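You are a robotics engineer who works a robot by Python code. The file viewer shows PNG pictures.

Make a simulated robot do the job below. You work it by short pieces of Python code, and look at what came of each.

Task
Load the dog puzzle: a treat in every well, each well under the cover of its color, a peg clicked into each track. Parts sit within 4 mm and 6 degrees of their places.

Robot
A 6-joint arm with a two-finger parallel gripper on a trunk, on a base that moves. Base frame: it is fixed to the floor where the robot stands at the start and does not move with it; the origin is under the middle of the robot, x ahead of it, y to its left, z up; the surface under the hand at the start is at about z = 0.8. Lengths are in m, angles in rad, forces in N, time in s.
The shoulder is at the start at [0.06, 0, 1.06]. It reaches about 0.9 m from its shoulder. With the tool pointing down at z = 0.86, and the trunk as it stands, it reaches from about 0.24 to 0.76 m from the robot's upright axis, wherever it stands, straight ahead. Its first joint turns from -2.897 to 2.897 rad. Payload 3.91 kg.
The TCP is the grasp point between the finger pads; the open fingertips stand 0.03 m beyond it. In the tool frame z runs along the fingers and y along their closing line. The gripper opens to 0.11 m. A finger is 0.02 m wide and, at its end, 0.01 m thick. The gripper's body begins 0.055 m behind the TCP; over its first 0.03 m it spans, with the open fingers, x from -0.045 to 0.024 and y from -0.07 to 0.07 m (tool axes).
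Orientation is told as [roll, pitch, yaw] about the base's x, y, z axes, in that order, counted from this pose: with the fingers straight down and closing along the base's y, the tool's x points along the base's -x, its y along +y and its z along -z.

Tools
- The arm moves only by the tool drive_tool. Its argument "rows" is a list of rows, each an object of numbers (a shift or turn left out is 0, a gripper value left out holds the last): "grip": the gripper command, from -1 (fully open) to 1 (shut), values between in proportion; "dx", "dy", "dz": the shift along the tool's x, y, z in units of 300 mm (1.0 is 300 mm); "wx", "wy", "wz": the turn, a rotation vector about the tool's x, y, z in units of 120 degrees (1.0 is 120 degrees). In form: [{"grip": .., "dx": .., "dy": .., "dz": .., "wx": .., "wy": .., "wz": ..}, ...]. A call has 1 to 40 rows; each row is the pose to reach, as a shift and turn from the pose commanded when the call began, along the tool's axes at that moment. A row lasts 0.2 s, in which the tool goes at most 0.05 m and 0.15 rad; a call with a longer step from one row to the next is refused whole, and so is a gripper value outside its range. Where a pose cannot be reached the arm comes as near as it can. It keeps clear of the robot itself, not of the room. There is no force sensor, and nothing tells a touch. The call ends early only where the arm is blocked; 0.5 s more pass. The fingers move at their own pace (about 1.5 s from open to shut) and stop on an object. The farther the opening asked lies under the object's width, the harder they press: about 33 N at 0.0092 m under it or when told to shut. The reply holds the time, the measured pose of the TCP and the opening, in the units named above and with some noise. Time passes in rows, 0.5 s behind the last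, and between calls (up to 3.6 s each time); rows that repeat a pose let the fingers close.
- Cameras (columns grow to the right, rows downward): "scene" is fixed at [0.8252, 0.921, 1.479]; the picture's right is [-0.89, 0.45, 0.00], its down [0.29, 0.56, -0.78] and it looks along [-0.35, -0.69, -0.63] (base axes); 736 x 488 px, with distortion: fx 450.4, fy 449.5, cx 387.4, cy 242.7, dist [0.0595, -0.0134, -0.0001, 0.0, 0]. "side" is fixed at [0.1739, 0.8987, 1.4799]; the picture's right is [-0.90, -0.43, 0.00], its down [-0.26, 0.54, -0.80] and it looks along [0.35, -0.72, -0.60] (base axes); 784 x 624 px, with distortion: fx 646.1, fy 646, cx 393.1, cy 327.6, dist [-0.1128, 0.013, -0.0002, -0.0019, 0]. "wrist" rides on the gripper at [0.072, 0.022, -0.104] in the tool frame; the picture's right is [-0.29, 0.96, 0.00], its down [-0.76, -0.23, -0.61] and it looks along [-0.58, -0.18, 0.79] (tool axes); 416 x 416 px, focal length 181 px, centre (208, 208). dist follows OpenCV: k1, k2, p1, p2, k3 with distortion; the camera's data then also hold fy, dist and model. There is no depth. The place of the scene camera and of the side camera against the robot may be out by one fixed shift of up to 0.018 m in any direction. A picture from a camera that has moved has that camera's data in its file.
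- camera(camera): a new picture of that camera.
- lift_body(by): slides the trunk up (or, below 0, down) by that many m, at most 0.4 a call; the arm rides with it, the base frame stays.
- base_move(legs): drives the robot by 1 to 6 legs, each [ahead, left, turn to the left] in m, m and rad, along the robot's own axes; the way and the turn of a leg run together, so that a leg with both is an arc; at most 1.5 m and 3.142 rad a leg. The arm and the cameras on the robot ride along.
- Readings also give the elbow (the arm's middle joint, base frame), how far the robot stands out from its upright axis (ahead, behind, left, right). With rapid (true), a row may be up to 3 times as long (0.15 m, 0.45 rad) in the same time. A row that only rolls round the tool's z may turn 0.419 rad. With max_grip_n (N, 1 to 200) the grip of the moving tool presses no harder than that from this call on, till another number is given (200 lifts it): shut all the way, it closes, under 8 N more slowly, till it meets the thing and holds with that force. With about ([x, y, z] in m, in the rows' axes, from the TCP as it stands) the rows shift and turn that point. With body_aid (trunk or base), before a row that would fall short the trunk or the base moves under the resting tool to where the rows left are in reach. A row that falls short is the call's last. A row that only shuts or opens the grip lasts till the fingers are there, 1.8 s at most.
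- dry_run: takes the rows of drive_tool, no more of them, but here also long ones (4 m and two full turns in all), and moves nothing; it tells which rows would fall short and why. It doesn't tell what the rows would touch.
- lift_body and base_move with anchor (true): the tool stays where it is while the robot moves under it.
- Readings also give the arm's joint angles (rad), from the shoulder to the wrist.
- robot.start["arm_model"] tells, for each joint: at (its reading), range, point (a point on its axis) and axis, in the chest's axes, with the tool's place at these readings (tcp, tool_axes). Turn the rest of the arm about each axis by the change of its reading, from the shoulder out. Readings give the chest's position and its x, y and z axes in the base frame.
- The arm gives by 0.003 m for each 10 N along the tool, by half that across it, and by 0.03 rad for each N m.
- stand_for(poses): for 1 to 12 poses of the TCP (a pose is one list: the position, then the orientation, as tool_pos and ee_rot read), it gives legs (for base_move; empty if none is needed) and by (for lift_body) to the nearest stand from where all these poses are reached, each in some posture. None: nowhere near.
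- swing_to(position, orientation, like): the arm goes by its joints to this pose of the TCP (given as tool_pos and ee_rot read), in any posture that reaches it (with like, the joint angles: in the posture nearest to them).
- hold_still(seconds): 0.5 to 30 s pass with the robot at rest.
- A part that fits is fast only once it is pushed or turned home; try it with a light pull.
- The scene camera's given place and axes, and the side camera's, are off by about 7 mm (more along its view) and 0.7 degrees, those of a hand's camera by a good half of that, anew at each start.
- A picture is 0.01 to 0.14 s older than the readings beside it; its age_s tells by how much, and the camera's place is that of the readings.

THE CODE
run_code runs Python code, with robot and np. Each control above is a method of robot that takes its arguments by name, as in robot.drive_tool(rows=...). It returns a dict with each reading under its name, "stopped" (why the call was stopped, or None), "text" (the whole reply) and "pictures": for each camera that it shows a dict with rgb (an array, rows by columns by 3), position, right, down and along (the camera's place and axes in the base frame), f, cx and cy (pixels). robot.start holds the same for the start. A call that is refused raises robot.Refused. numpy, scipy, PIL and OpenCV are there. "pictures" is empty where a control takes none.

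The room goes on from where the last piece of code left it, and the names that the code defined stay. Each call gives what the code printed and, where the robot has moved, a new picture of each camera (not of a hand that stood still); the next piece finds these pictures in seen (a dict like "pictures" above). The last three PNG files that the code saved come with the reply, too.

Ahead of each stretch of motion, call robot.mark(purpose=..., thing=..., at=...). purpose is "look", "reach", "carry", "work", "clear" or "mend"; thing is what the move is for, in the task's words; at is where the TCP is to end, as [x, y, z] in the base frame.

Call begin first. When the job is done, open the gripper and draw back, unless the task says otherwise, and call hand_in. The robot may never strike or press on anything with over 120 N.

Request:
begin()

```text
The code runs in /workdir/runs/start0.
clock: 0.0
tool_pos: [0.3025, -0.2494, 1.1176]
ee_rot: [0.0, -0.002, 0.001]
width: 0.11
joint angles: [0.803, 0.155, 0.0, 1.632, 0.0, 1.356, -0.803]
elbow: [0.0792, -0.0196, 1.4237]
trunk travel left (down, up): [-0.5, 0.09]
robot x, y, heading: [0.0011, 0.001, 0.001]
stands out: [0.356, 0.296, 0.296, 0.321]
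chest position: [0.0007, -0.0004, 1.0596]
chest axes: [[1.0, 0.0, -0.0001], [0.0, 1.0, 0.0], [0.0001, 0.0, 1.0]]
at 0 s; pictures: scene, wrist, side
```

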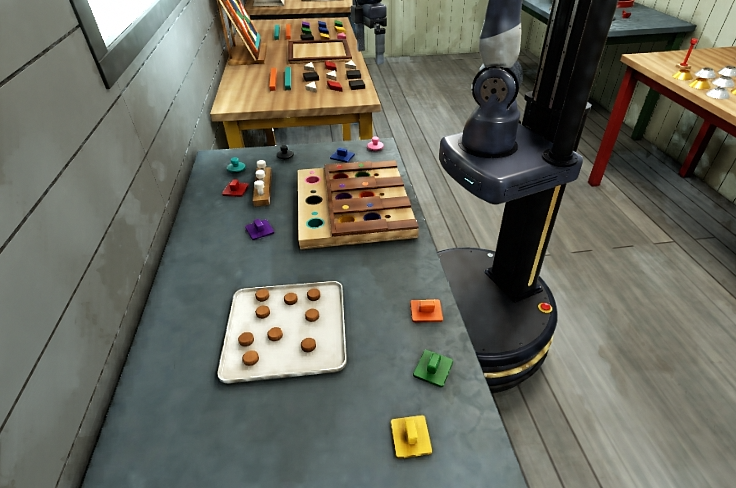

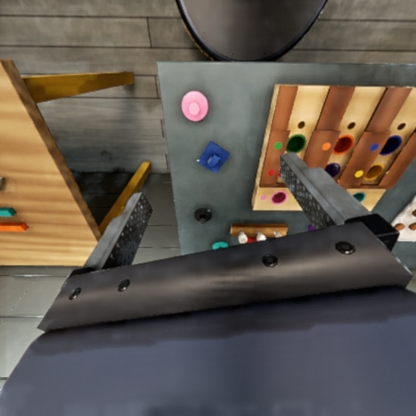

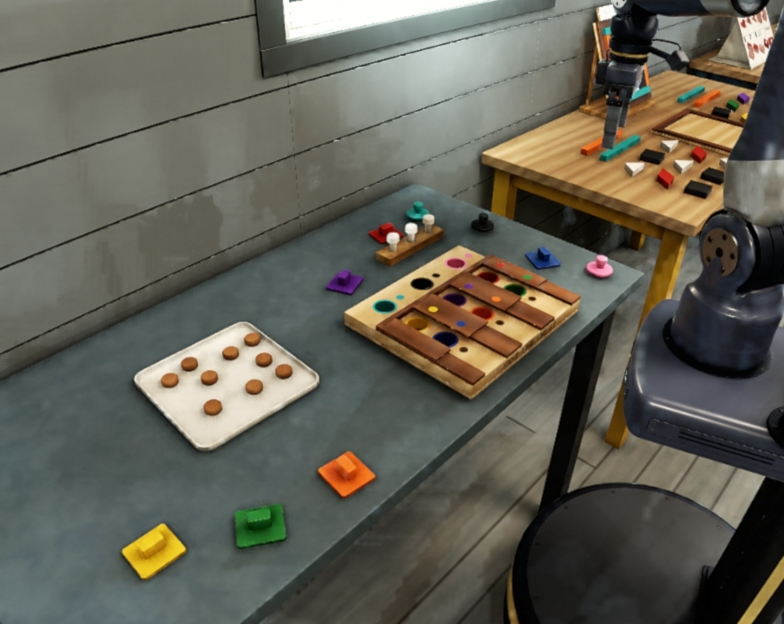

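```python
import cv2, os, json
from PIL import Image
print(robot.start.keys())
P=robot.start['pictures']
for k,v in P.items():
    print(k,{a:(b if a!='rgb' else b.shape) for a,b in v.items()})
print(robot.start['arm_model'])
print(robot.start['text'])
def crop(img,x0,y0,x1,y1,s,name):
    c=img[y0:y1,x0:x1]
    c=cv2.resize(c,None,fx=s,fy=s,interpolation=cv2.INTER_CUBIC)
    Image.fromarray(c).save(name)
crop(P['side']['rgb'],320,180,640,410,4,'a.png')
crop(P['scene']['rgb'],200,125,440,260,5,'b.png')
crop(P['wrist']['rgb'],160,60,416,260,5,'c.png')
```

```text
dict_keys(['stopped', 'text', 'clock', 'tool_pos', 'ee_rot', 'width', 'joint angles', 'elbow', 'trunk travel left (down, up)', 'robot x, y, heading', 'stands out', 'chest position', 'chest axes', 'pictures', 'arm_model'])
scene {'position': array([0.8252, 0.921 , 1.479 ]), 'right': array([-0.891,  0.454,  0.   ]), 'down': array([ 0.2868,  0.5628, -0.7752]), 'along': array([-0.352 , -0.6907, -0.6317]), 'f': 450.4, 'cx': 387.4, 'cy': 242.7, 'fy': 449.5, 'dist': array([ 0.0595, -0.0134, -0.0001,  0.    ,  0.    ]), 'model': 'radial', 'age_s': 0.056, 'rgb': (488, 736, 3)}
wrist {'position': array([ 0.2308, -0.2288,  1.223 ]), 'right': array([ 2.894e-01,  9.572e-01, -9.000e-04]), 'down': array([ 0.76  , -0.2292,  0.6082]), 'along': array([ 0.5819, -0.1767, -0.7938]), 'f': 181.4, 'cx': 208.0, 'cy': 208.0, 'age_s': 0.041, 'rgb': (416, 416, 3)}
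side {'position': array([0.1739, 0.8987, 1.4799]), 'right': array([-0.901 , -0.4339,  0.    ]), 'down': array([-0.2604,  0.5407, -0.7999]), 'along': array([ 0.3471, -0.7207, -0.6001]), 'f': 646.1, 'cx': 393.1, 'cy': 327.6, 'fy': 646.0, 'dist': array([-0.1128,  0.013 , -0.0002, -0.0019,  0.    ]), 'model': 'radial', 'age_s': 0.039, 'rgb': (624, 784, 3)}
{'at': [0.8032, 0.15446, 0.0, 1.63188, -0.00017, 1.35525, -0.80303], 'range': [[-2.86234, 2.86234], [-1.46608, 2.05949], [0.0, 0.0], [0.03491, 2.6529], [-2.86234, 2.86234], [-2.00713, 2.00713], [-3.00197, 3.00197]], 'point': [[0.0599, 0.0, -0.1655], [0.0599, 0.0, 0.0002], [0.0715, -0.0121, 0.1081], [0.0781, -0.019, 0.3645], [0.1466, -0.09, 0.3122], [0.3016, -0.2506, 0.2633], [0.3016, -0.2506, 0.1933]], 'axis': [[0.0001, 0.0, -1.0], [0.7196, 0.6944, 0.0001], [0.0, 0.0, 0.0], [0.7196, 0.6944, 0.0001], [0.6784, -0.7029, -0.2138], [0.7195, 0.6944, 0.0], [0.0, 0.0, -1.0]], 'slides': [False, False, False, False, False, False, False], 'tcp': [0.3016, -0.2506, 0.0583], 'tool_axes': [[-1.0, 0.0001, 0.0], [0.0001, 1.0, 0.0], [0.0, 0.0, -1.0]]}
clock: 0.0
tool_pos: [0.3025, -0.2494, 1.1176]
ee_rot: [0.0, -0.002, 0.001]
width: 0.11
joint angles: [0.803, 0.155, 0.0, 1.632, 0.0, 1.356, -0.803]
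elbow: [0.0792, -0.0196, 1.4237]
trunk travel left (down, up): [-0.5, 0.09]
robot x, y, heading: [0.0011, 0.001, 0.001]
stands out: [0.356, 0.296, 0.296, 0.321]
chest position: [0.0007, -0.0004, 1.0596]
chest axes: [[1.0, 0.0, -0.0001], [0.0, 1.0, 0.0], [0.0001, 0.0, 1.0]]
at 0 s; pictures: a.png, b.png, c.png
```

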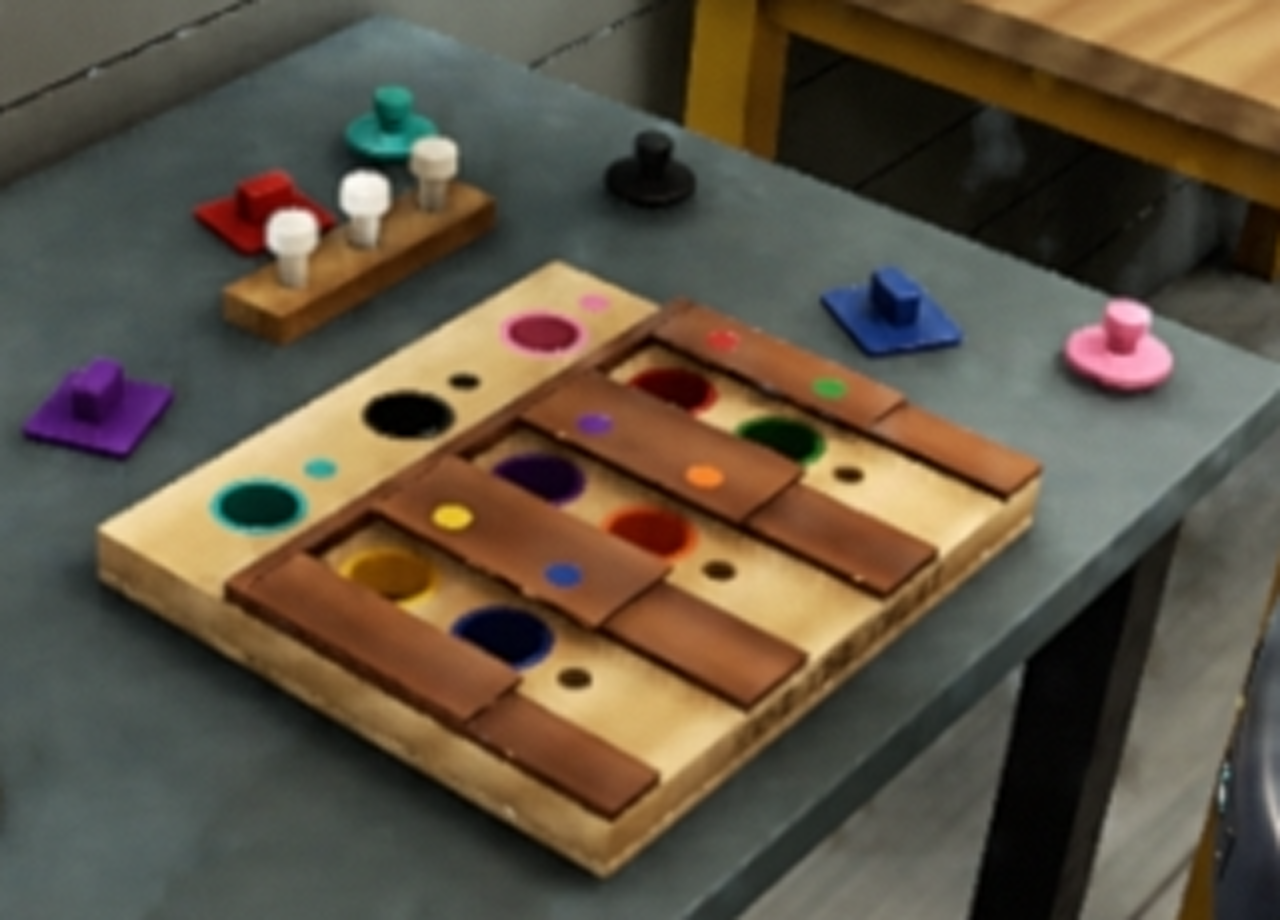

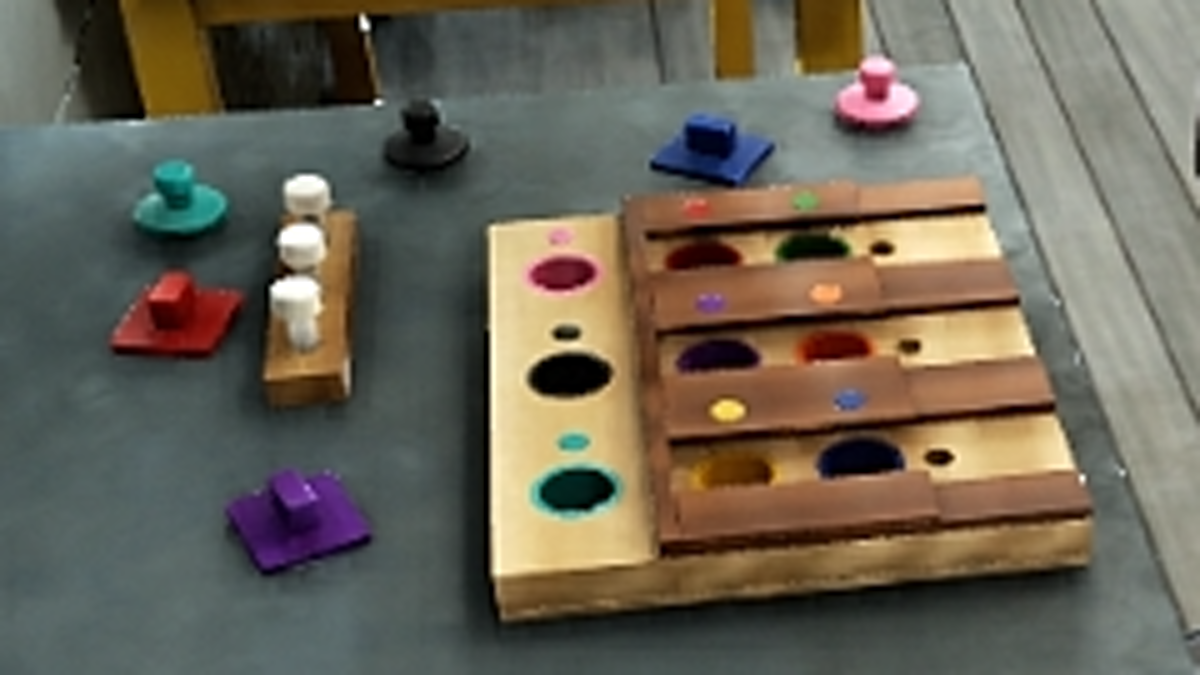

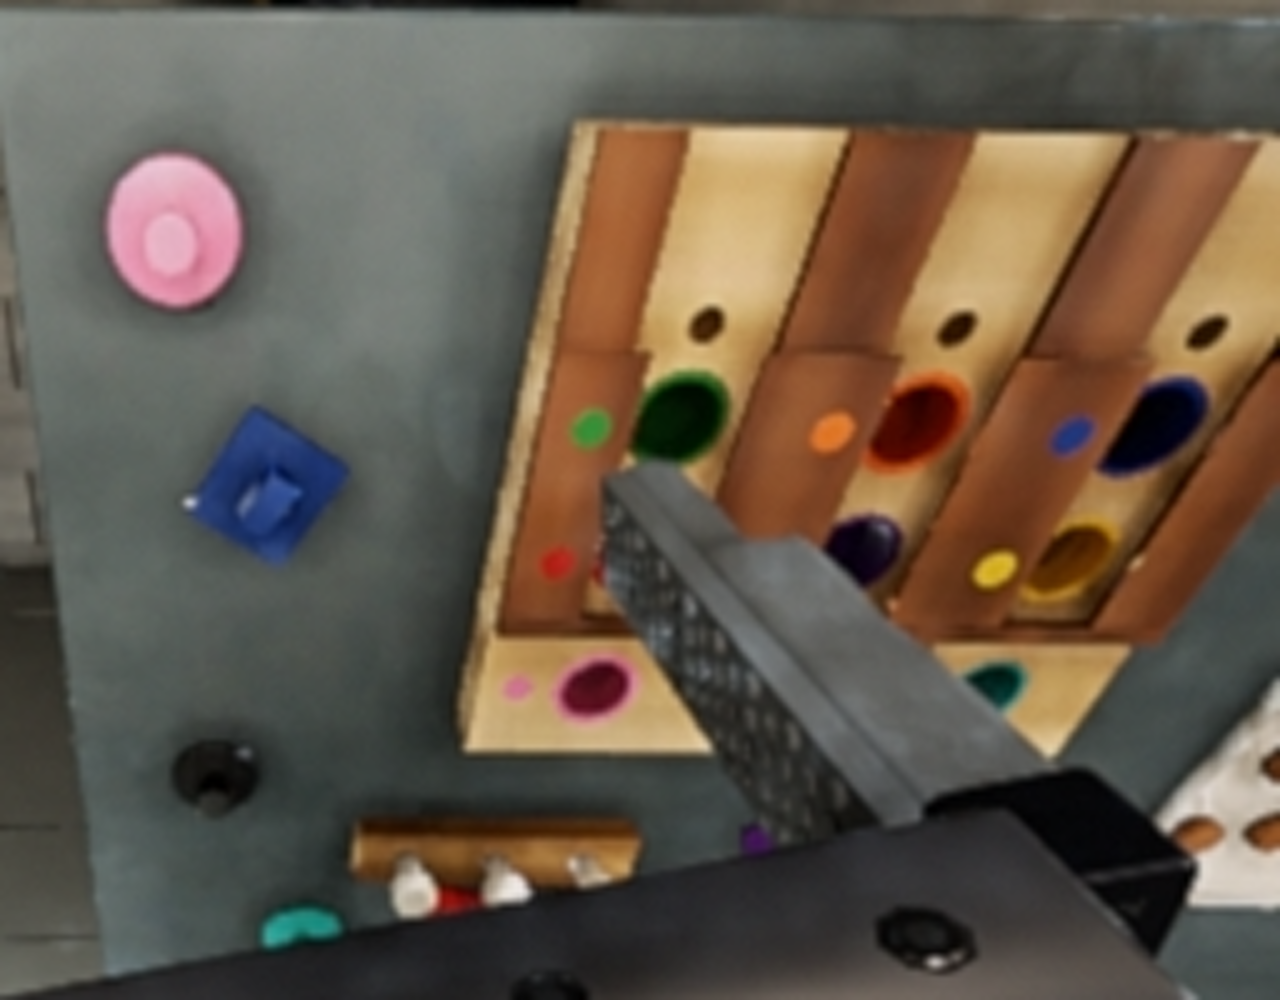

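```python
import time
def avgpic(cam,n=4):
    ps=[robot.camera(camera=cam) for i in range(n)]
    p=dict(ps[-1]['pictures'][cam])
    p['rgb']=np.mean([q['pictures'][cam]['rgb'].astype(float) for q in ps],0).round().astype(np.uint8)
    p['all']=[{k:v for k,v in q['pictures'][cam].items() if k!='rgb'} for q in ps]
    p['r']=[{k:v for k,v in q.items() if k!='pictures'} for q in ps]
    return p
t=time.time()
S0={c:avgpic(c) for c in ['scene','side','wrist']}
print(time.time()-t)
for r in S0['wrist']['r']: print(r)
for r in S0['wrist']['all']: print(r)
crop(S0['side']['rgb'],100,300,400,600,4,'a.png')
crop(S0['scene']['rgb'],200,270,480,470,5,'b.png')
crop(S0['side']['rgb'],370,240,590,400,6,'c.png')
```

```text
8.767458438873291
{'stopped': None, 'text': 'taken', 'taken': ''}
{'stopped': None, 'text': 'taken', 'taken': ''}
{'stopped': None, 'text': 'taken', 'taken': ''}
{'stopped': None, 'text': 'taken', 'taken': ''}
{'position': array([ 0.2308, -0.2288,  1.223 ]), 'right': array([ 2.894e-01,  9.572e-01, -9.000e-04]), 'down': array([ 0.76  , -0.2292,  0.6082]), 'along': array([ 0.5819, -0.1767, -0.7938]), 'f': 181.4, 'cx': 208.0, 'cy': 208.0, 'age_s': 0.041}
{'position': array([ 0.2308, -0.2288,  1.223 ]), 'right': array([ 2.894e-01,  9.572e-01, -9.000e-04]), 'down': array([ 0.76  , -0.2292,  0.6082]), 'along': array([ 0.5819, -0.1767, -0.7938]), 'f': 181.4, 'cx': 208.0, 'cy': 208.0, 'age_s': 0.041}
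{'position': array([ 0.2308, -0.2288,  1.223 ]), 'right': array([ 2.894e-01,  9.572e-01, -9.000e-04]), 'down': array([ 0.76  , -0.2292,  0.6082]), 'along': array([ 0.5819, -0.1767, -0.7938]), 'f': 181.4, 'cx': 208.0, 'cy': 208.0, 'age_s': 0.041}
{'position': array([ 0.2308, -0.2288,  1.223 ]), 'right': array([ 2.894e-01,  9.572e-01, -9.000e-04]), 'down': array([ 0.76  , -0.2292,  0.6082]), 'along': array([ 0.5819, -0.1767, -0.7938]), 'f': 181.4, 'cx': 208.0, 'cy': 208.0, 'age_s': 0.041}
at 0 s; pictures: a.png, b.png, c.png
```

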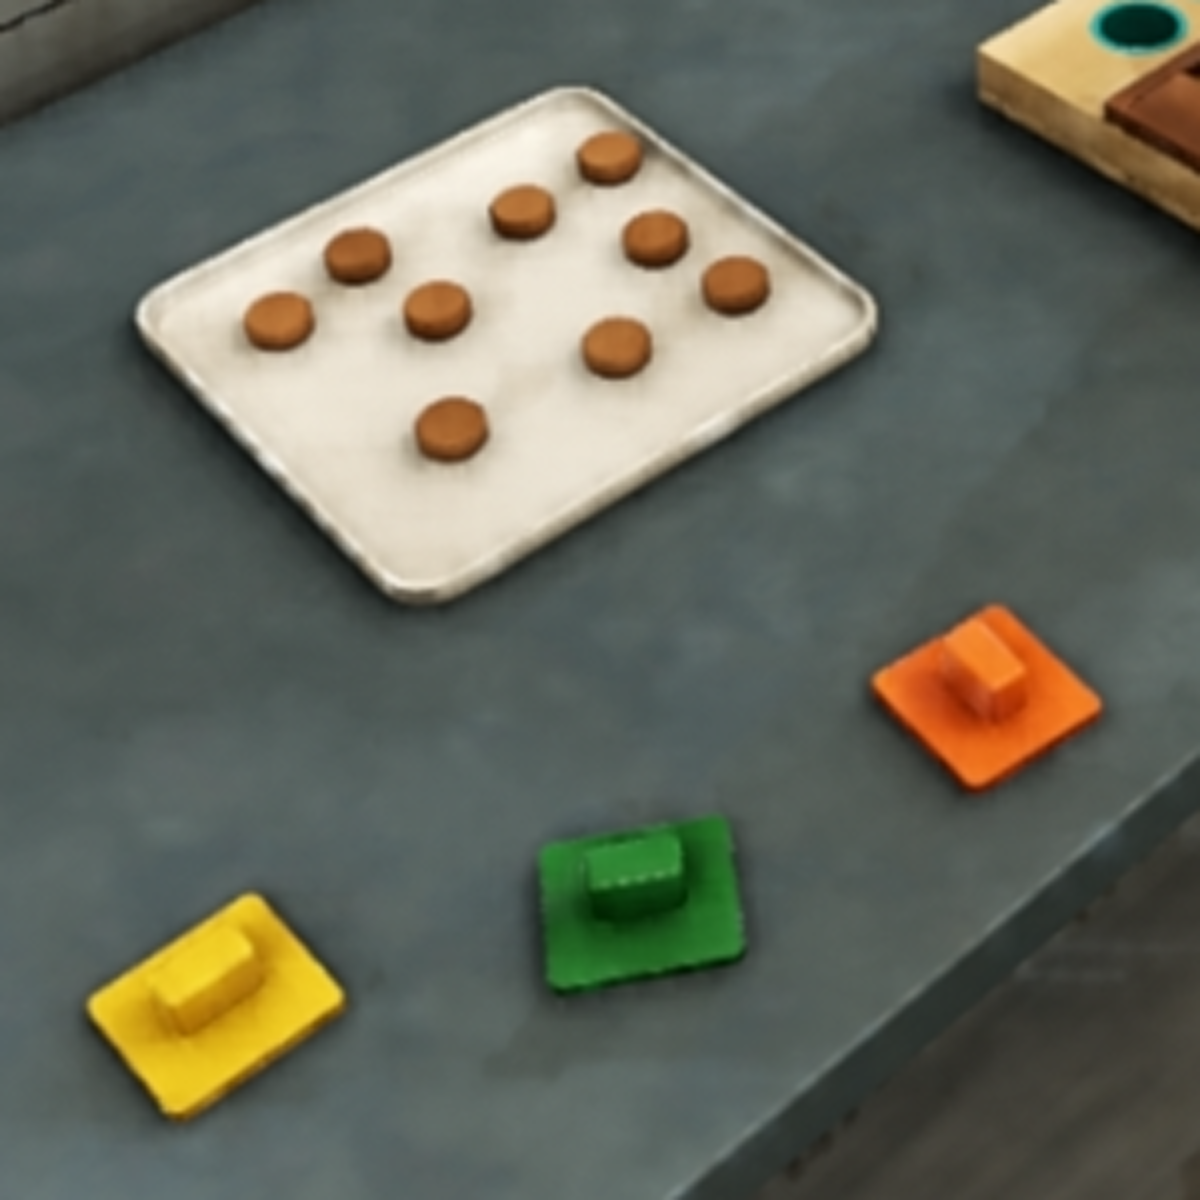

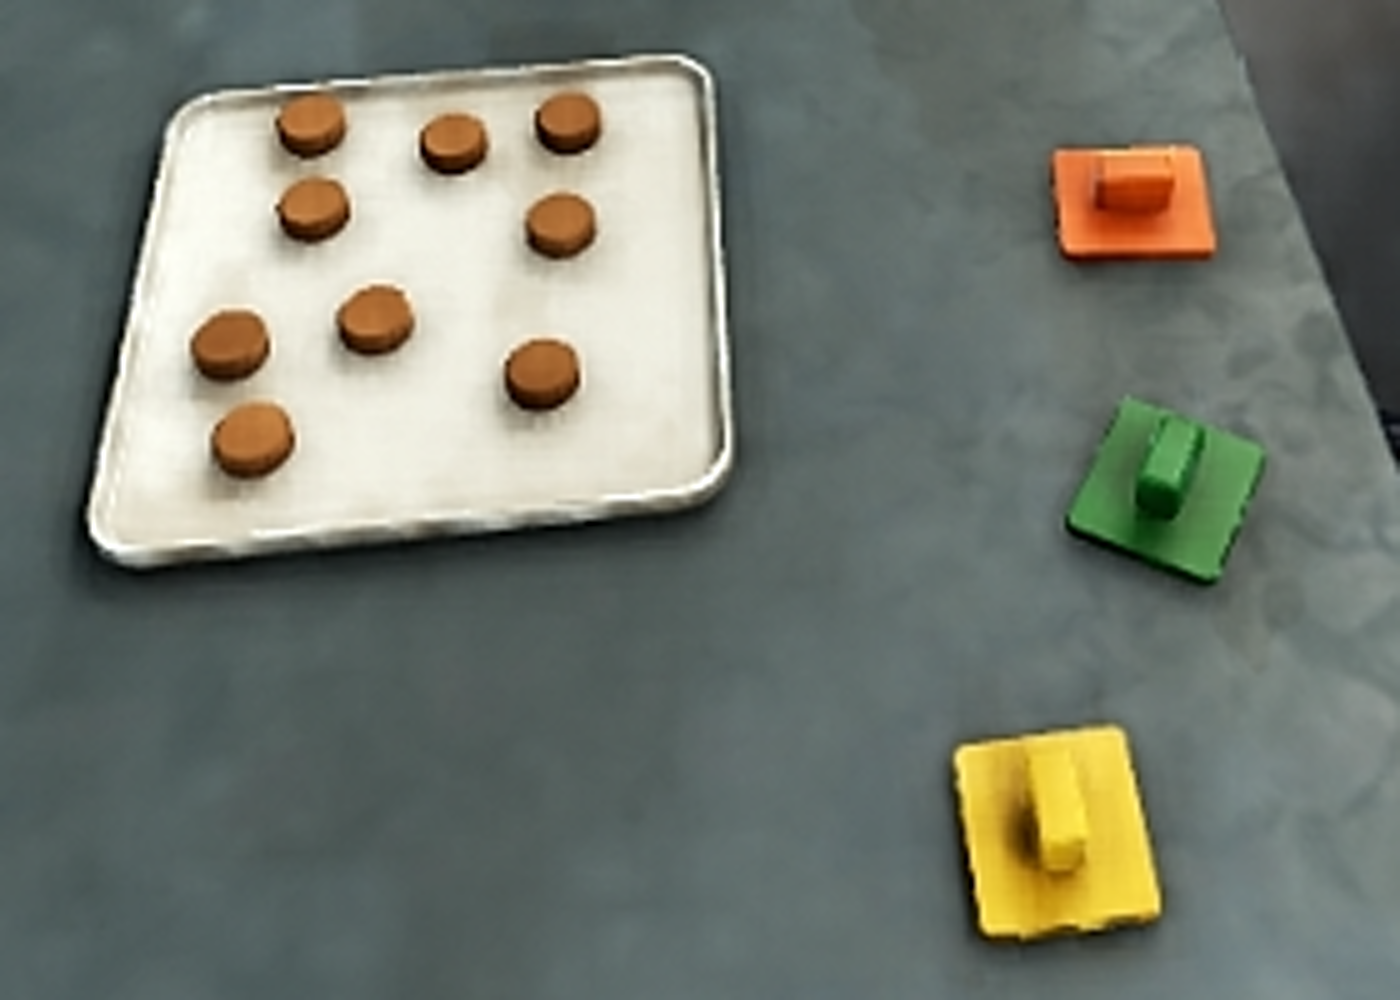

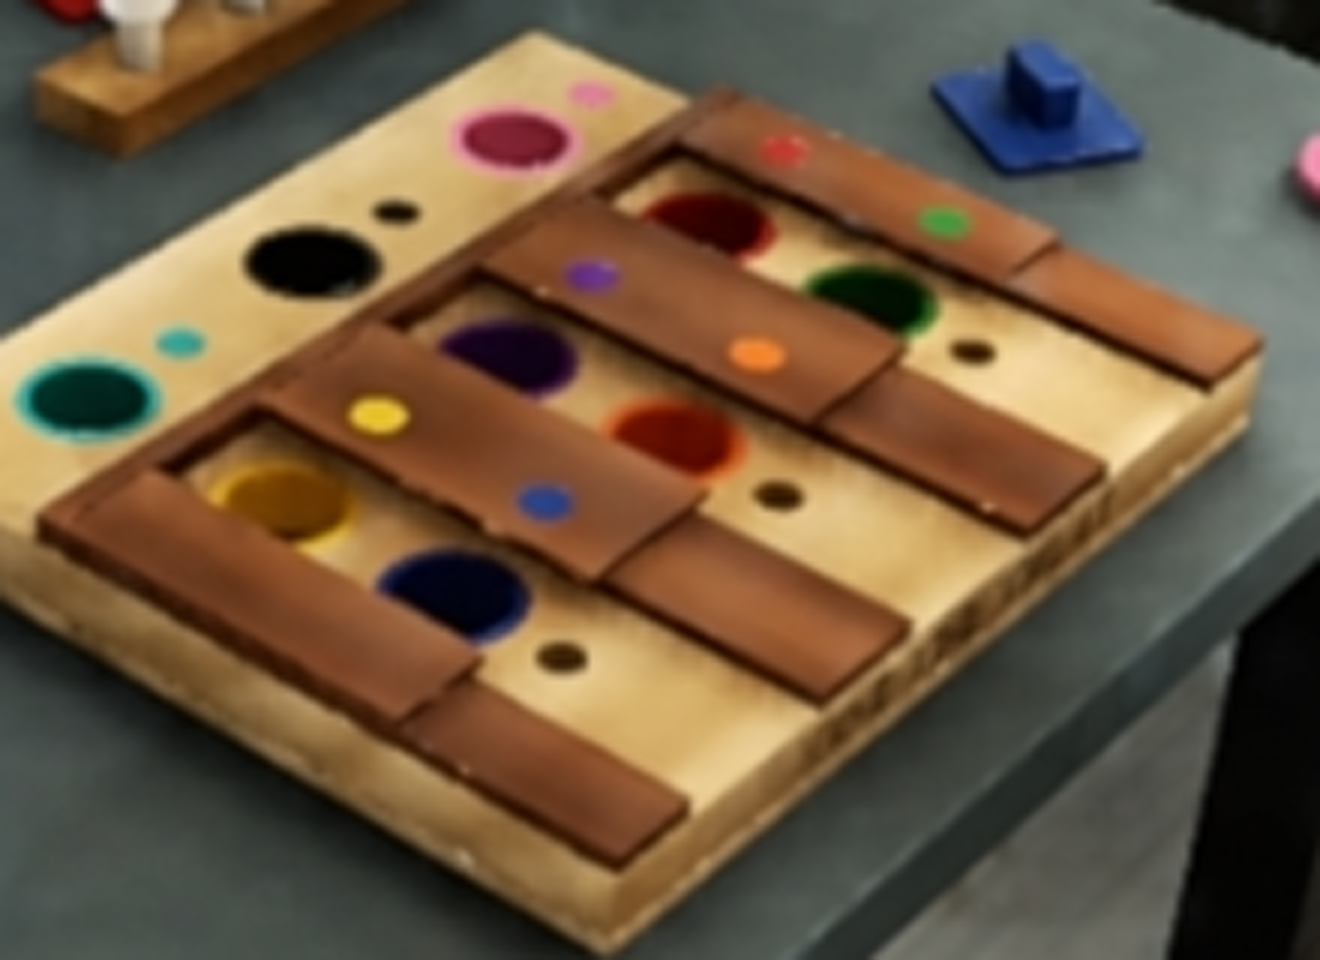

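```python
from scipy.spatial.transform import Rotation as Rot
from scipy.optimize import least_squares
np.set_printoptions(precision=4,suppress=True,linewidth=160)
print([np.abs(S0[c]['rgb'].astype(int)-P[c]['rgb']).mean() for c in S0])
def camR(c):
    R=np.array([c['right'],c['down'],c['along']],float).T
    u,s,vt=np.linalg.svd(R); return u@vt
def mk(c):
    return dict(R=camR(c),p=np.array(c['position'],float),f=c['f'],fy=c.get('fy',c['f']),cx=c['cx'],cy=c['cy'],dist=np.array(c.get('dist',np.zeros(5)),float),rgb=c.get('rgb'))
def proj(c,X):
    X=np.asarray(X,float); q=(X-c['p'])@c['R']
    x=q[...,0]/q[...,2]; y=q[...,1]/q[...,2]
    k1,k2,p1,p2,k3=c['dist']; r2=x*x+y*y; d=1+k1*r2+k2*r2*r2+k3*r2**3
    xd=x*d+2*p1*x*y+p2*(r2+2*x*x); yd=y*d+p1*(r2+2*y*y)+2*p2*x*y
    return np.stack([c['f']*xd+c['cx'],c['fy']*yd+c['cy']],-1)
def ray(c,uv):
    uv=np.asarray(uv,float)
    xd=(uv[...,0]-c['cx'])/c['f']; yd=(uv[...,1]-c['cy'])/c['fy']
    x,y=xd.copy(),yd.copy(); k1,k2,p1,p2,k3=c['dist']
    for i in range(15):
        r2=x*x+y*y; d=1+k1*r2+k2*r2*r2+k3*r2**3
        x,y=(xd-2*p1*x*y-p2*(r2+2*x*x))/d,(yd-p1*(r2+2*y*y)-2*p2*x*y)/d
    v=np.stack([x,y,np.ones_like(x)],-1)@c['R'].T
    return v/np.linalg.norm(v,axis=-1,keepdims=True)
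def onz(c,uv,z):
    v=ray(c,uv); return c['p']+v*((z-c['p'][2])/v[...,2])[...,None]
def tri(cs,uvs):
    A=np.zeros((3,3));b=np.zeros(3)
    for c,uv in zip(cs,uvs):
        v=ray(c,uv);M=np.eye(3)-np.outer(v,v);A+=M;b+=M@c['p']
    return np.linalg.solve(A,b)
C0={k:mk(P[k]) for k in P}
OBS={'side':{},'scene':{},'w0':{}}
def addobs(view,x0,y0,s,d):
    OBS.setdefault(view,{})
    for k,v in d.items(): OBS[view][k]=np.array([x0+v[0]/s,y0+v[1]/s])
addobs('side',320,180,4,dict(d_pink=(594,303),d_black=(464,381),d_teal=(320,469),d_red=(721,341),d_green=(829,388),d_purple=(594,424),d_orange=(704,476),d_yellow=(452,517),d_blue=(563,575),h0=(848,474),h1=(719,570),h2=(574,678),w_pink=(543,333),w_black=(408,415),w_teal=(259,506),k_pink=(1127,311),k_teal=(394,97),k_black=(653,140)))
addobs('scene',200,125,5,dict(d_pink=(560,236),d_black=(566,332),d_teal=(573,442),d_red=(696,208),d_green=(806,201),d_purple=(710,302),d_orange=(826,293),d_yellow=(728,410),d_blue=(849,399),h0=(881,248),h1=(909,346),h2=(938,457),w_pink=(563,272),w_black=(570,374),w_teal=(576,489),k_pink=(877,66),k_teal=(173,170),k_black=(420,108)))
addobs('w0',160,60,5,dict(d_pink=(517,687),d_red=(557,563),d_green=(591,428),d_orange=(832,433),d_yellow=(995,569),d_blue=(1072,436),h0=(707,324),h1=(957,328),h2=(1207,332),w_pink=(595,688),k_pink=(170,243),k_black=(212,797)))
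addobs('side',100,300,4,dict(t0=(610,152),t1=(655,233),t2=(735,279),t3=(522,206),t4=(617,341),t5=(438,305),t6=(357,250),t7=(279,315),t8=(452,423)))
addobs('scene',200,270,5,dict(t0=(311,117),t1=(453,137),t2=(568,116),t3=(313,203),t4=(561,218),t5=(376,313),t6=(231,338),t7=(253,433),t8=(543,367)))
V={'side':C0['side'],'scene':C0['scene'],'w0':C0['wrist']}
names=sorted(set(k for v in OBS.values() for k in v))
for n in names:
    vs=[v for v in OBS if n in OBS[v]]
    X=tri([V[v] for v in vs[:2]],[OBS[v][n] for v in vs[:2]])
    print(n,X,[ (proj(V[v],X)-OBS[v][n]).round(1) for v in vs])
```

```text
[np.float64(0.6646304793300071), np.float64(0.644602793040293), np.float64(2.3834442800788955)]
d_black [ 0.5445 -0.0557  0.8376] [array([ 0.1, -0.6]), array([0.1, 0.5])]
d_blue [0.4445 0.0787 0.8467] [array([ 0.1, -0.6]), array([0.1, 0.4]), array([ 9. , -6.5])]
d_green [ 0.3844 -0.1047  0.85  ] [array([ 0.1, -0.5]), array([0.1, 0.3]), array([11.4, -6.7])]
d_orange [ 0.4143 -0.0137  0.8484] [array([ 0.1, -0.6]), array([0.1, 0.4]), array([10.1, -6.8])]
d_pink [ 0.5144 -0.1486  0.8384] [array([ 0.2, -0.7]), array([0.1, 0.5]), array([ 7.9, -4. ])]
d_purple [ 0.4722 -0.0327  0.8482] [array([ 0.2, -0.8]), array([0.2, 0.5])]
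d_red [ 0.4424 -0.124   0.8498] [array([ 0.2, -0.9]), array([0.2, 0.6]), array([ 9.8, -5.4])]
d_teal [0.5747 0.0377 0.8362] [array([ 0.2, -0.6]), array([0.2, 0.5])]
d_yellow [0.5018 0.061  0.8471] [array([ 0.1, -0.6]), array([0.1, 0.4]), array([ 8.5, -5.7])]
h0 [ 0.3607 -0.0581  0.8381] [array([ 0.1, -0.5]), array([0.1, 0.3]), array([10.7, -7. ])]
h1 [0.3902 0.0357 0.8375] [array([ 0.1, -0.3]), array([0.1, 0.2]), array([11. , -7.2])]
h2 [0.4204 0.128  0.8357] [array([ 0.1, -0.3]), array([0.1, 0.2]), array([ 9.5, -7. ])]
k_black [ 0.5419 -0.3137  0.846 ] [array([ 0.2, -0.9]), array([0.2, 0.7]), array([ 8.9, -1.7])]
k_pink [ 0.2732 -0.2436  0.8462] [array([ 0.1, -0.4]), array([0.1, 0.3]), array([13.2, -8.2])]
k_teal [ 0.6892 -0.3022  0.8453] [array([ 0.2, -1.1]), array([0.3, 0.9])]
t0 [0.7577 0.2302 0.8178] [array([ 0.2, -0.8]), array([0.2, 0.7])]
t1 [0.71   0.2661 0.8172] [array([ 0.2, -0.6]), array([0.2, 0.5])]
t2 [0.6649 0.2761 0.8172] [array([ 0.2, -0.6]), array([0.2, 0.5])]
t3 [0.7692 0.2761 0.8176] [array([ 0.2, -0.7]), array([0.2, 0.5])]
t4 [0.6859 0.3266 0.8167] [array([ 0.2, -0.6]), array([0.2, 0.4])]
t5 [0.7626 0.3395 0.8161] [array([ 0.2, -0.7]), array([0.2, 0.6])]
t6 [0.8128 0.3279 0.8173] [array([ 0.3, -0.8]), array([0.3, 0.7])]
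t7 [0.8158 0.3721 0.816 ] [array([ 0.3, -0.7]), array([0.2, 0.6])]
t8 [0.7157 0.3907 0.8155] [array([ 0.2, -0.5]), array([0.1, 0.4])]
w_black [ 0.5562 -0.0173  0.8378] [array([ 0.1, -0.6]), array([0.1, 0.4])]
w_pink [ 0.5263 -0.1103  0.8391] [array([ 0.2, -0.8]), array([0.2, 0.5]), array([ 8.3, -4. ])]
w_teal [0.5865 0.0747 0.836 ] [array([ 0.2, -0.7]), array([0.2, 0.5])]
at 0 s; pictures: none, as the robot has not moved
```

```python
R0=np.diag([-1.,1.,-1.])
def rpy2R(r): return Rot.from_euler('xyz',r).as_matrix()@R0
def R2rpy(R): return Rot.from_matrix(R@R0.T).as_euler('xyz')
# nominal mount from the start reading
Rt=np.array(robot.start['arm_model']['tool_axes']).T
print(Rt.T@C0['wrist']['R'], Rt.T@(C0['wrist']['p']-np.array([0.3023,-0.251,1.1179])))
RAW=dict(V)   # given poses
def adj(c,d):
    c=dict(c); c['p']=c['p']+c['R']@d[:3]; c['R']=c['R']@Rot.from_rotvec(d[3:6]).as_matrix(); return c
GROUPS={'top':['d_pink','d_black','d_teal','h0','h1','h2','w_pink','w_black','w_teal'],'lip':['d_red','d_green','d_purple','d_orange','d_yellow','d_blue'],'treat':['t%d'%i for i in range(9)],'knob':['k_pink','k_teal','k_black']}
def BA(verbose=True,sp=0.0005,sr=0.001):
    views=list(OBS); wv=[v for v in views if v[0]=='w']
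    names=[n for n in sorted(set(k for v in OBS.values() for k in v)) if sum(n in OBS[v] for v in views)>=2]
    X0=np.array([tri([RAW[v] for v in views if n in OBS[v]],[OBS[v][n] for v in views if n in OBS[v]]) for n in names])
    idx={n:i for i,n in enumerate(names)}
    nb=21+6*len(wv)
    def cams(x):
        o={}
        for i,v in enumerate(['side','scene']):
            c=adj(RAW[v],x[6*i:6*i+6]); c['p']=c['p']+x[12:15]; o[v]=c
        for i,v in enumerate(wv): o[v]=adj(adj(RAW[v],x[15:21]),x[21+6*i:27+6*i])
        return o
    def res(x):
        X=x[nb:].reshape(-1,3); cs=cams(x); r=[]
        for v in views:
            ns=[n for n in OBS[v] if n in idx]
            r.append(((proj(cs[v],X[[idx[n] for n in ns]])-np.array([OBS[v][n] for n in ns]))/0.3).ravel())
        s=np.array([.005,.005,.008,.008,.008,.008])
        r+= [x[:6]/s,x[6:12]/s,x[12:15]/0.01,x[15:18]/0.003,x[18:21]/0.005]
        for i in range(len(wv)): r+=[x[21+6*i:24+6*i]/sp,x[24+6*i:27+6*i]/sr]
        for g,l in GROUPS.items():
            z=X[[idx[n] for n in l if n in idx],2]
            if len(z)>1: r.append((z-z.mean())/0.0003)
        return np.concatenate(r)
    s=least_squares(res,np.r_[np.zeros(nb),X0.ravel()],loss='soft_l1',f_scale=2,x_scale='jac')
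    x=s.x; X=x[nb:].reshape(-1,3); cs=cams(x)
    cov=np.linalg.inv(s.jac.T@s.jac); sd=np.sqrt(np.diag(cov))
    if verbose:
        print('side',x[:6],'scene',x[6:12],'shift',x[12:15]); print('mount',x[15:21],sd[15:21])
        for i,v in enumerate(wv): print(v,x[21+6*i:27+6*i])
        for n in names: print(n,X[idx[n]],sd[nb+3*idx[n]:nb+3*idx[n]+3],[round(float(np.linalg.norm(proj(cs[v],X[idx[n]])-OBS[v][n])),1) for v in views if n in OBS[v]])
    return cs,{n:X[idx[n]] for n in names},x[15:21]
CS,PT,MOUNT=BA()
def ortho(c,z,x0,x1,y0,y1,res=0.001,ang=0,org=(0,0),rgb=None):
    # picture: up = +u, left = +v
    us=np.arange(x1,x0,-res)-res/2; vs=np.arange(y1,y0,-res)-res/2
    U,W=np.meshgrid(us,vs,indexing='ij')
    ca,sa=np.cos(ang),np.sin(ang)
    X=np.stack([org[0]+ca*U-sa*W,org[1]+sa*U+ca*W,np.full_like(U,z)],-1)
    uv=proj(c,X)-0.5
    uv[((X-c['p'])@c['R'][:,2])<0.01]=-10
    return cv2.remap(c['rgb'] if rgb is None else rgb,uv[...,0].astype(np.float32),uv[...,1].astype(np.float32),cv2.INTER_CUBIC)
Image.fromarray(ortho(CS['side'],0.80,-0.1,1.0,-0.45,0.85)).save('a.png')
Image.fromarray(ortho(CS['scene'],0.80,-0.1,1.0,-0.45,0.85)).save('b.png')
```

```text
[[-0.2893 -0.76   -0.582 ]
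 [ 0.9572 -0.2291 -0.1766]
 [ 0.0009 -0.6082  0.7938]] [ 0.0715  0.0222 -0.1051]
side [-0.0028 -0.0008 -0.0019 -0.0004  0.0054  0.0009] scene [-0.0004 -0.0009  0.0024 -0.0026 -0.0054 -0.0065] shift [ 0.0094 -0.0001  0.0048]
mount [-0.0002 -0.0008 -0.0001 -0.0038 -0.0035 -0.0059] [0.003  0.003  0.0029 0.0046 0.0042 0.0039]
w0 [-0.     -0.     -0.     -0.0001 -0.0001 -0.0002]
d_black [ 0.5569 -0.074   0.8302] [0.0043 0.0037 0.005 ] [0.0, 0.1]
d_blue [0.4553 0.0648 0.8411] [0.0039 0.0039 0.0049] [0.1, 0.2, 0.1]
d_green [ 0.3944 -0.1275  0.841 ] [0.0036 0.0033 0.0049] [0.1, 0.2, 0.2]
d_orange [ 0.4249 -0.0316  0.8412] [0.0037 0.0035 0.0049] [0.2, 0.1, 0.3]
d_pink [ 0.5265 -0.17    0.8302] [0.0042 0.0035 0.005 ] [0.1, 0.2, 0.1]
d_purple [ 0.4835 -0.0505  0.8411] [0.004  0.0037 0.0049] [0.2, 0.2]
d_red [ 0.4535 -0.1463  0.841 ] [0.0038 0.0034 0.0049] [0.3, 0.1, 0.2]
d_teal [0.5873 0.0229 0.8302] [0.0045 0.004  0.005 ] [0.0, 0.0]
d_yellow [0.5136 0.0462 0.8411] [0.0041 0.0039 0.0049] [0.0, 0.1, 0.1]
h0 [ 0.3699 -0.0777  0.8302] [0.0036 0.0034 0.005 ] [0.1, 0.2, 0.1]
h1 [0.4002 0.0185 0.8302] [0.0037 0.0037 0.005 ] [0.1, 0.1, 0.1]
h2 [0.4307 0.1148 0.8302] [0.0039 0.0042 0.005 ] [0.1, 0.1, 0.2]
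k_black [ 0.5546 -0.3452  0.8339] [0.0044 0.0041 0.0051] [0.4, 0.0, 0.8]
k_pink [ 0.2802 -0.2748  0.834 ] [0.0035 0.0036 0.0051] [0.2, 0.2, 0.1]
k_teal [ 0.7053 -0.331   0.834 ] [0.0052 0.0045 0.0051] [0.1, 0.1]
t0 [0.7714 0.2218 0.8145] [0.0056 0.0051 0.0051] [0.1, 0.1]
t1 [0.723  0.2585 0.8145] [0.0054 0.0053 0.0051] [0.1, 0.1]
t2 [0.6775 0.2685 0.8145] [0.0051 0.0052 0.0051] [0.1, 0.1]
t3 [0.7827 0.2684 0.8145] [0.0057 0.0054 0.0051] [0.1, 0.1]
t4 [0.6985 0.3199 0.8145] [0.0053 0.0055 0.0051] [0.0, 0.1]
t5 [0.7754 0.3336 0.8145] [0.0058 0.0057 0.0051] [0.1, 0.1]
t6 [0.8264 0.3212 0.8146] [0.0061 0.0057 0.0051] [0.1, 0.1]
t7 [0.8289 0.3667 0.8145] [0.0061 0.006  0.0051] [0.1, 0.1]
t8 [0.728  0.3855 0.8145] [0.0055 0.0059 0.0051] [0.0, 0.1]
w_black [ 0.5689 -0.0349  0.8303] [0.0043 0.0038 0.005 ] [0.1, 0.1]
w_pink [ 0.5386 -0.1313  0.8303] [0.0042 0.0035 0.005 ] [0.1, 0.1, 0.1]
w_teal [0.5993 0.0609 0.8302] [0.0045 0.0041 0.005 ] [0.0, 0.1]
at 0 s; pictures: a.png, b.png
```

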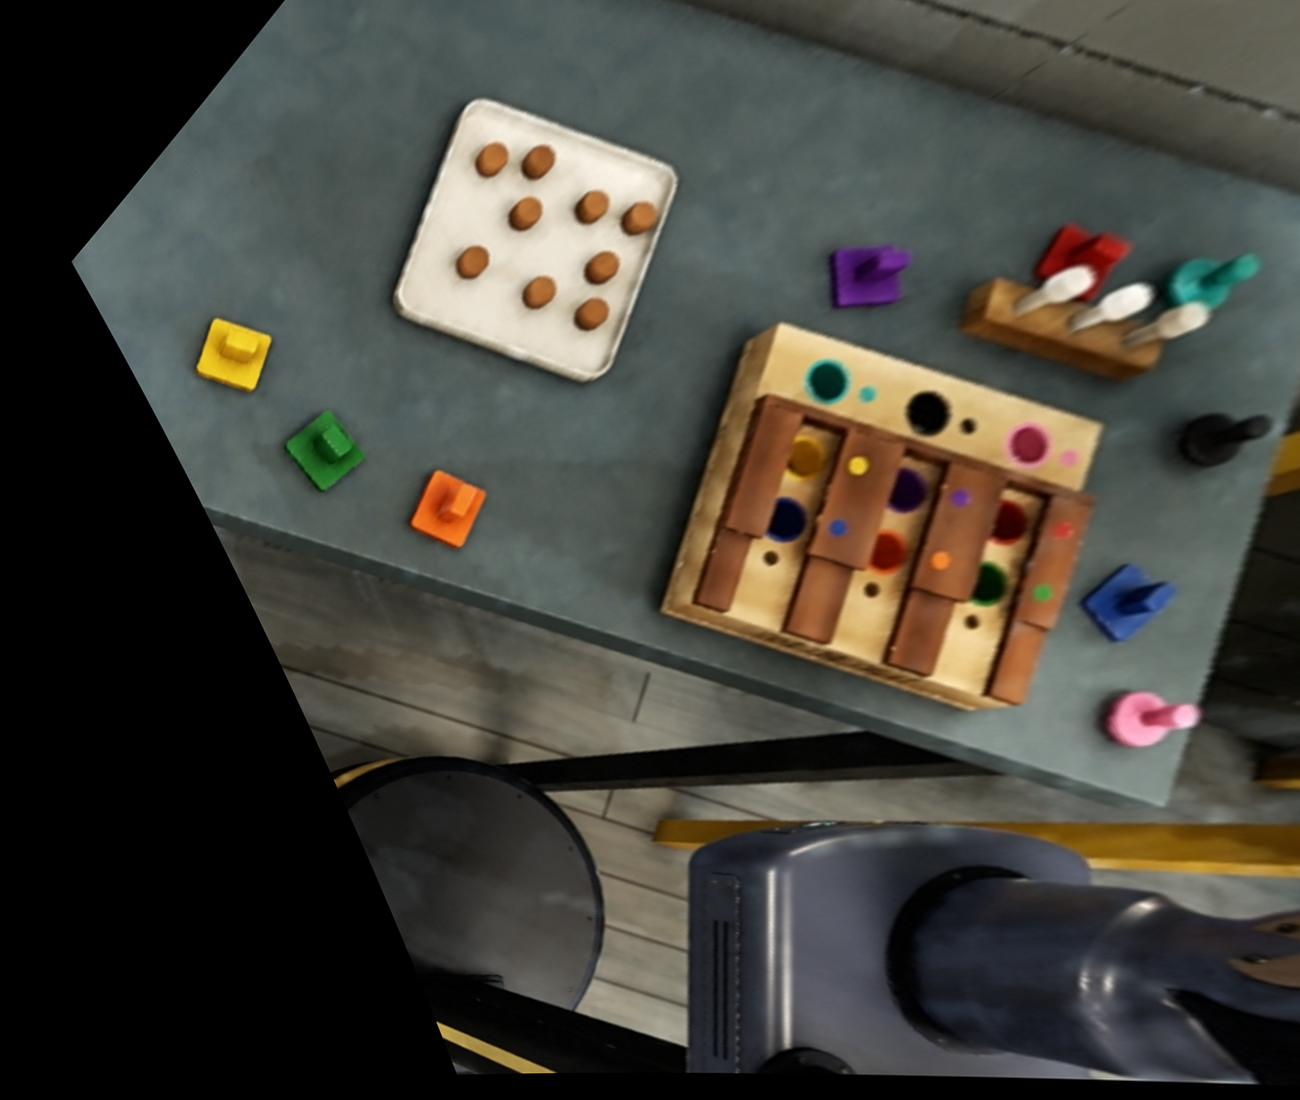

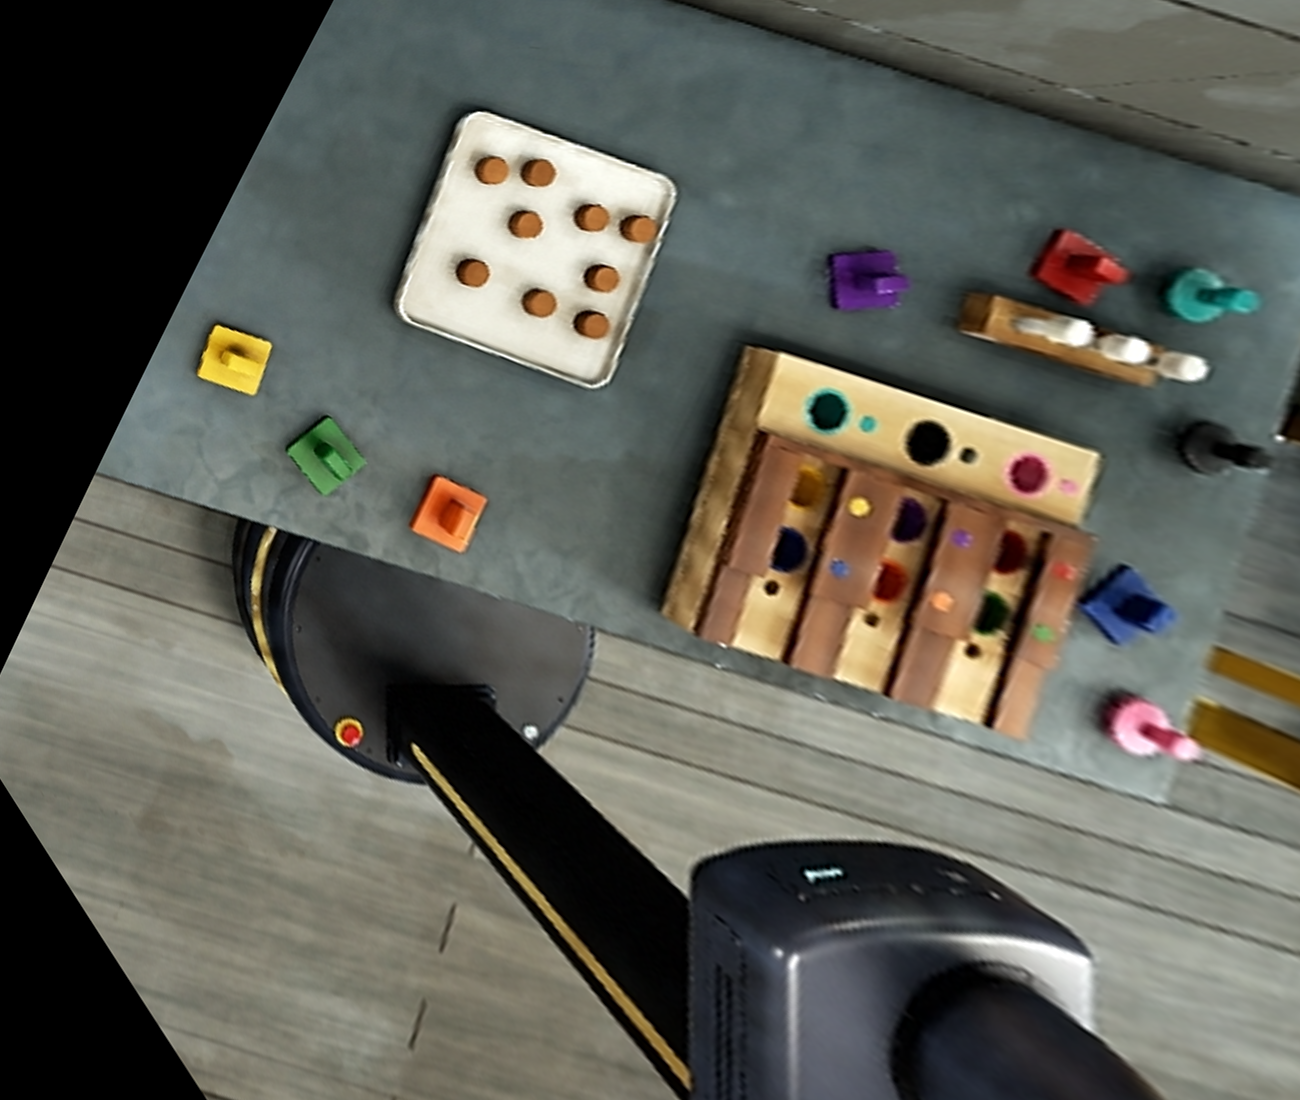

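```python
ANG=np.arctan2(*(PT['h2']-PT['h0'])[[1,0]])-np.pi/2
print(np.degrees(ANG))
def uv2xy(u,v,a=None):
    a=ANG if a is None else a
    return np.array([np.cos(a)*u-np.sin(a)*v,np.sin(a)*u+np.cos(a)*v])
def xy2uv(p,a=None):
    a=ANG if a is None else a
    return np.array([np.cos(a)*p[0]+np.sin(a)*p[1],-np.sin(a)*p[0]+np.cos(a)*p[1]])
def Ryaw(y): return rpy2R([0,0,y])
def mkrow(p0,Rc,p,R,grip=None):
    d=Rc.T@(np.asarray(p)-p0)/0.3; w=Rot.from_matrix(Rc.T@R).as_rotvec()/np.radians(120)
    r=dict(dx=float(d[0]),dy=float(d[1]),dz=float(d[2]),wx=float(w[0]),wy=float(w[1]),wz=float(w[2]))
    if grip is not None: r['grip']=float(grip)
    return r
p0=np.array([0.3023,-0.251,1.1179])
for p,y in [((0.26,0,0.87),0),((0.25,0,0.87),0),((0.24,0,0.87),0),((0.26,0.05,0.86),0),((0.26,0,0.95),0),((0.30,0,0.86),1.57),((0.68,-0.29,0.85),0),((0.685,-0.30,0.85),0),((0.59,0.42,0.835),1.57),((0.6,0.43,0.9),1.57)]:
    r=robot.dry_run(rows=[mkrow(p0,R0,p,Ryaw(y))])
    print(p,y,np.hypot(p[0]-0.06,p[1]).round(3),r['text'])
poses=[[0.829,0.367,0.835,0,0,1.26],[0.643,0.616,0.845,0,0,1.2],[0.705,-0.331,0.85,0,0,-0.3],[0.735,-0.222,0.845,0,0,0.5],[*uv2xy(0.345,0.138),0.87,0,0,ANG],[*uv2xy(0.345,0.24),0.87,0,0,ANG],[*uv2xy(0.345,0.038),0.87,0,0,ANG]]
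print(robot.stand_for(poses=[[float(a) for a in p] for p in poses]))
crop(S0['side']['rgb'],600,200,784,520,4,'a.png')
crop(S0['scene']['rgb'],420,100,600,220,6,'b.png')
crop(S0['side']['rgb'],570,0,720,170,6,'c.png')
```

```text
-17.51245539096731
(0.26, 0, 0.87) 0 0.2 every row is in reach
(0.25, 0, 0.87) 0 0.19 every row is in reach
(0.24, 0, 0.87) 0 0.18 every row is in reach
(0.26, 0.05, 0.86) 0 0.206 every row is in reach
(0.26, 0, 0.95) 0 0.2 every row is in reach
(0.3, 0, 0.86) 1.57 0.24 every row is in reach
(0.68, -0.29, 0.85) 0 0.684 every row is in reach
(0.685, -0.3, 0.85) 0 0.693 every row is in reach
(0.59, 0.42, 0.835) 1.57 0.676 every row is in reach
(0.6, 0.43, 0.9) 1.57 0.69 every row is in reach
{'stopped': None, 'text': 'legs: [[0.375, 0.15, 0.0]]\nby: -0.3', 'legs': [[0.375, 0.15, 0.0]], 'by': -0.3, 'pictures': {}}
at 0 s; pictures: scene, wrist, side, a.png, b.png, c.png
```

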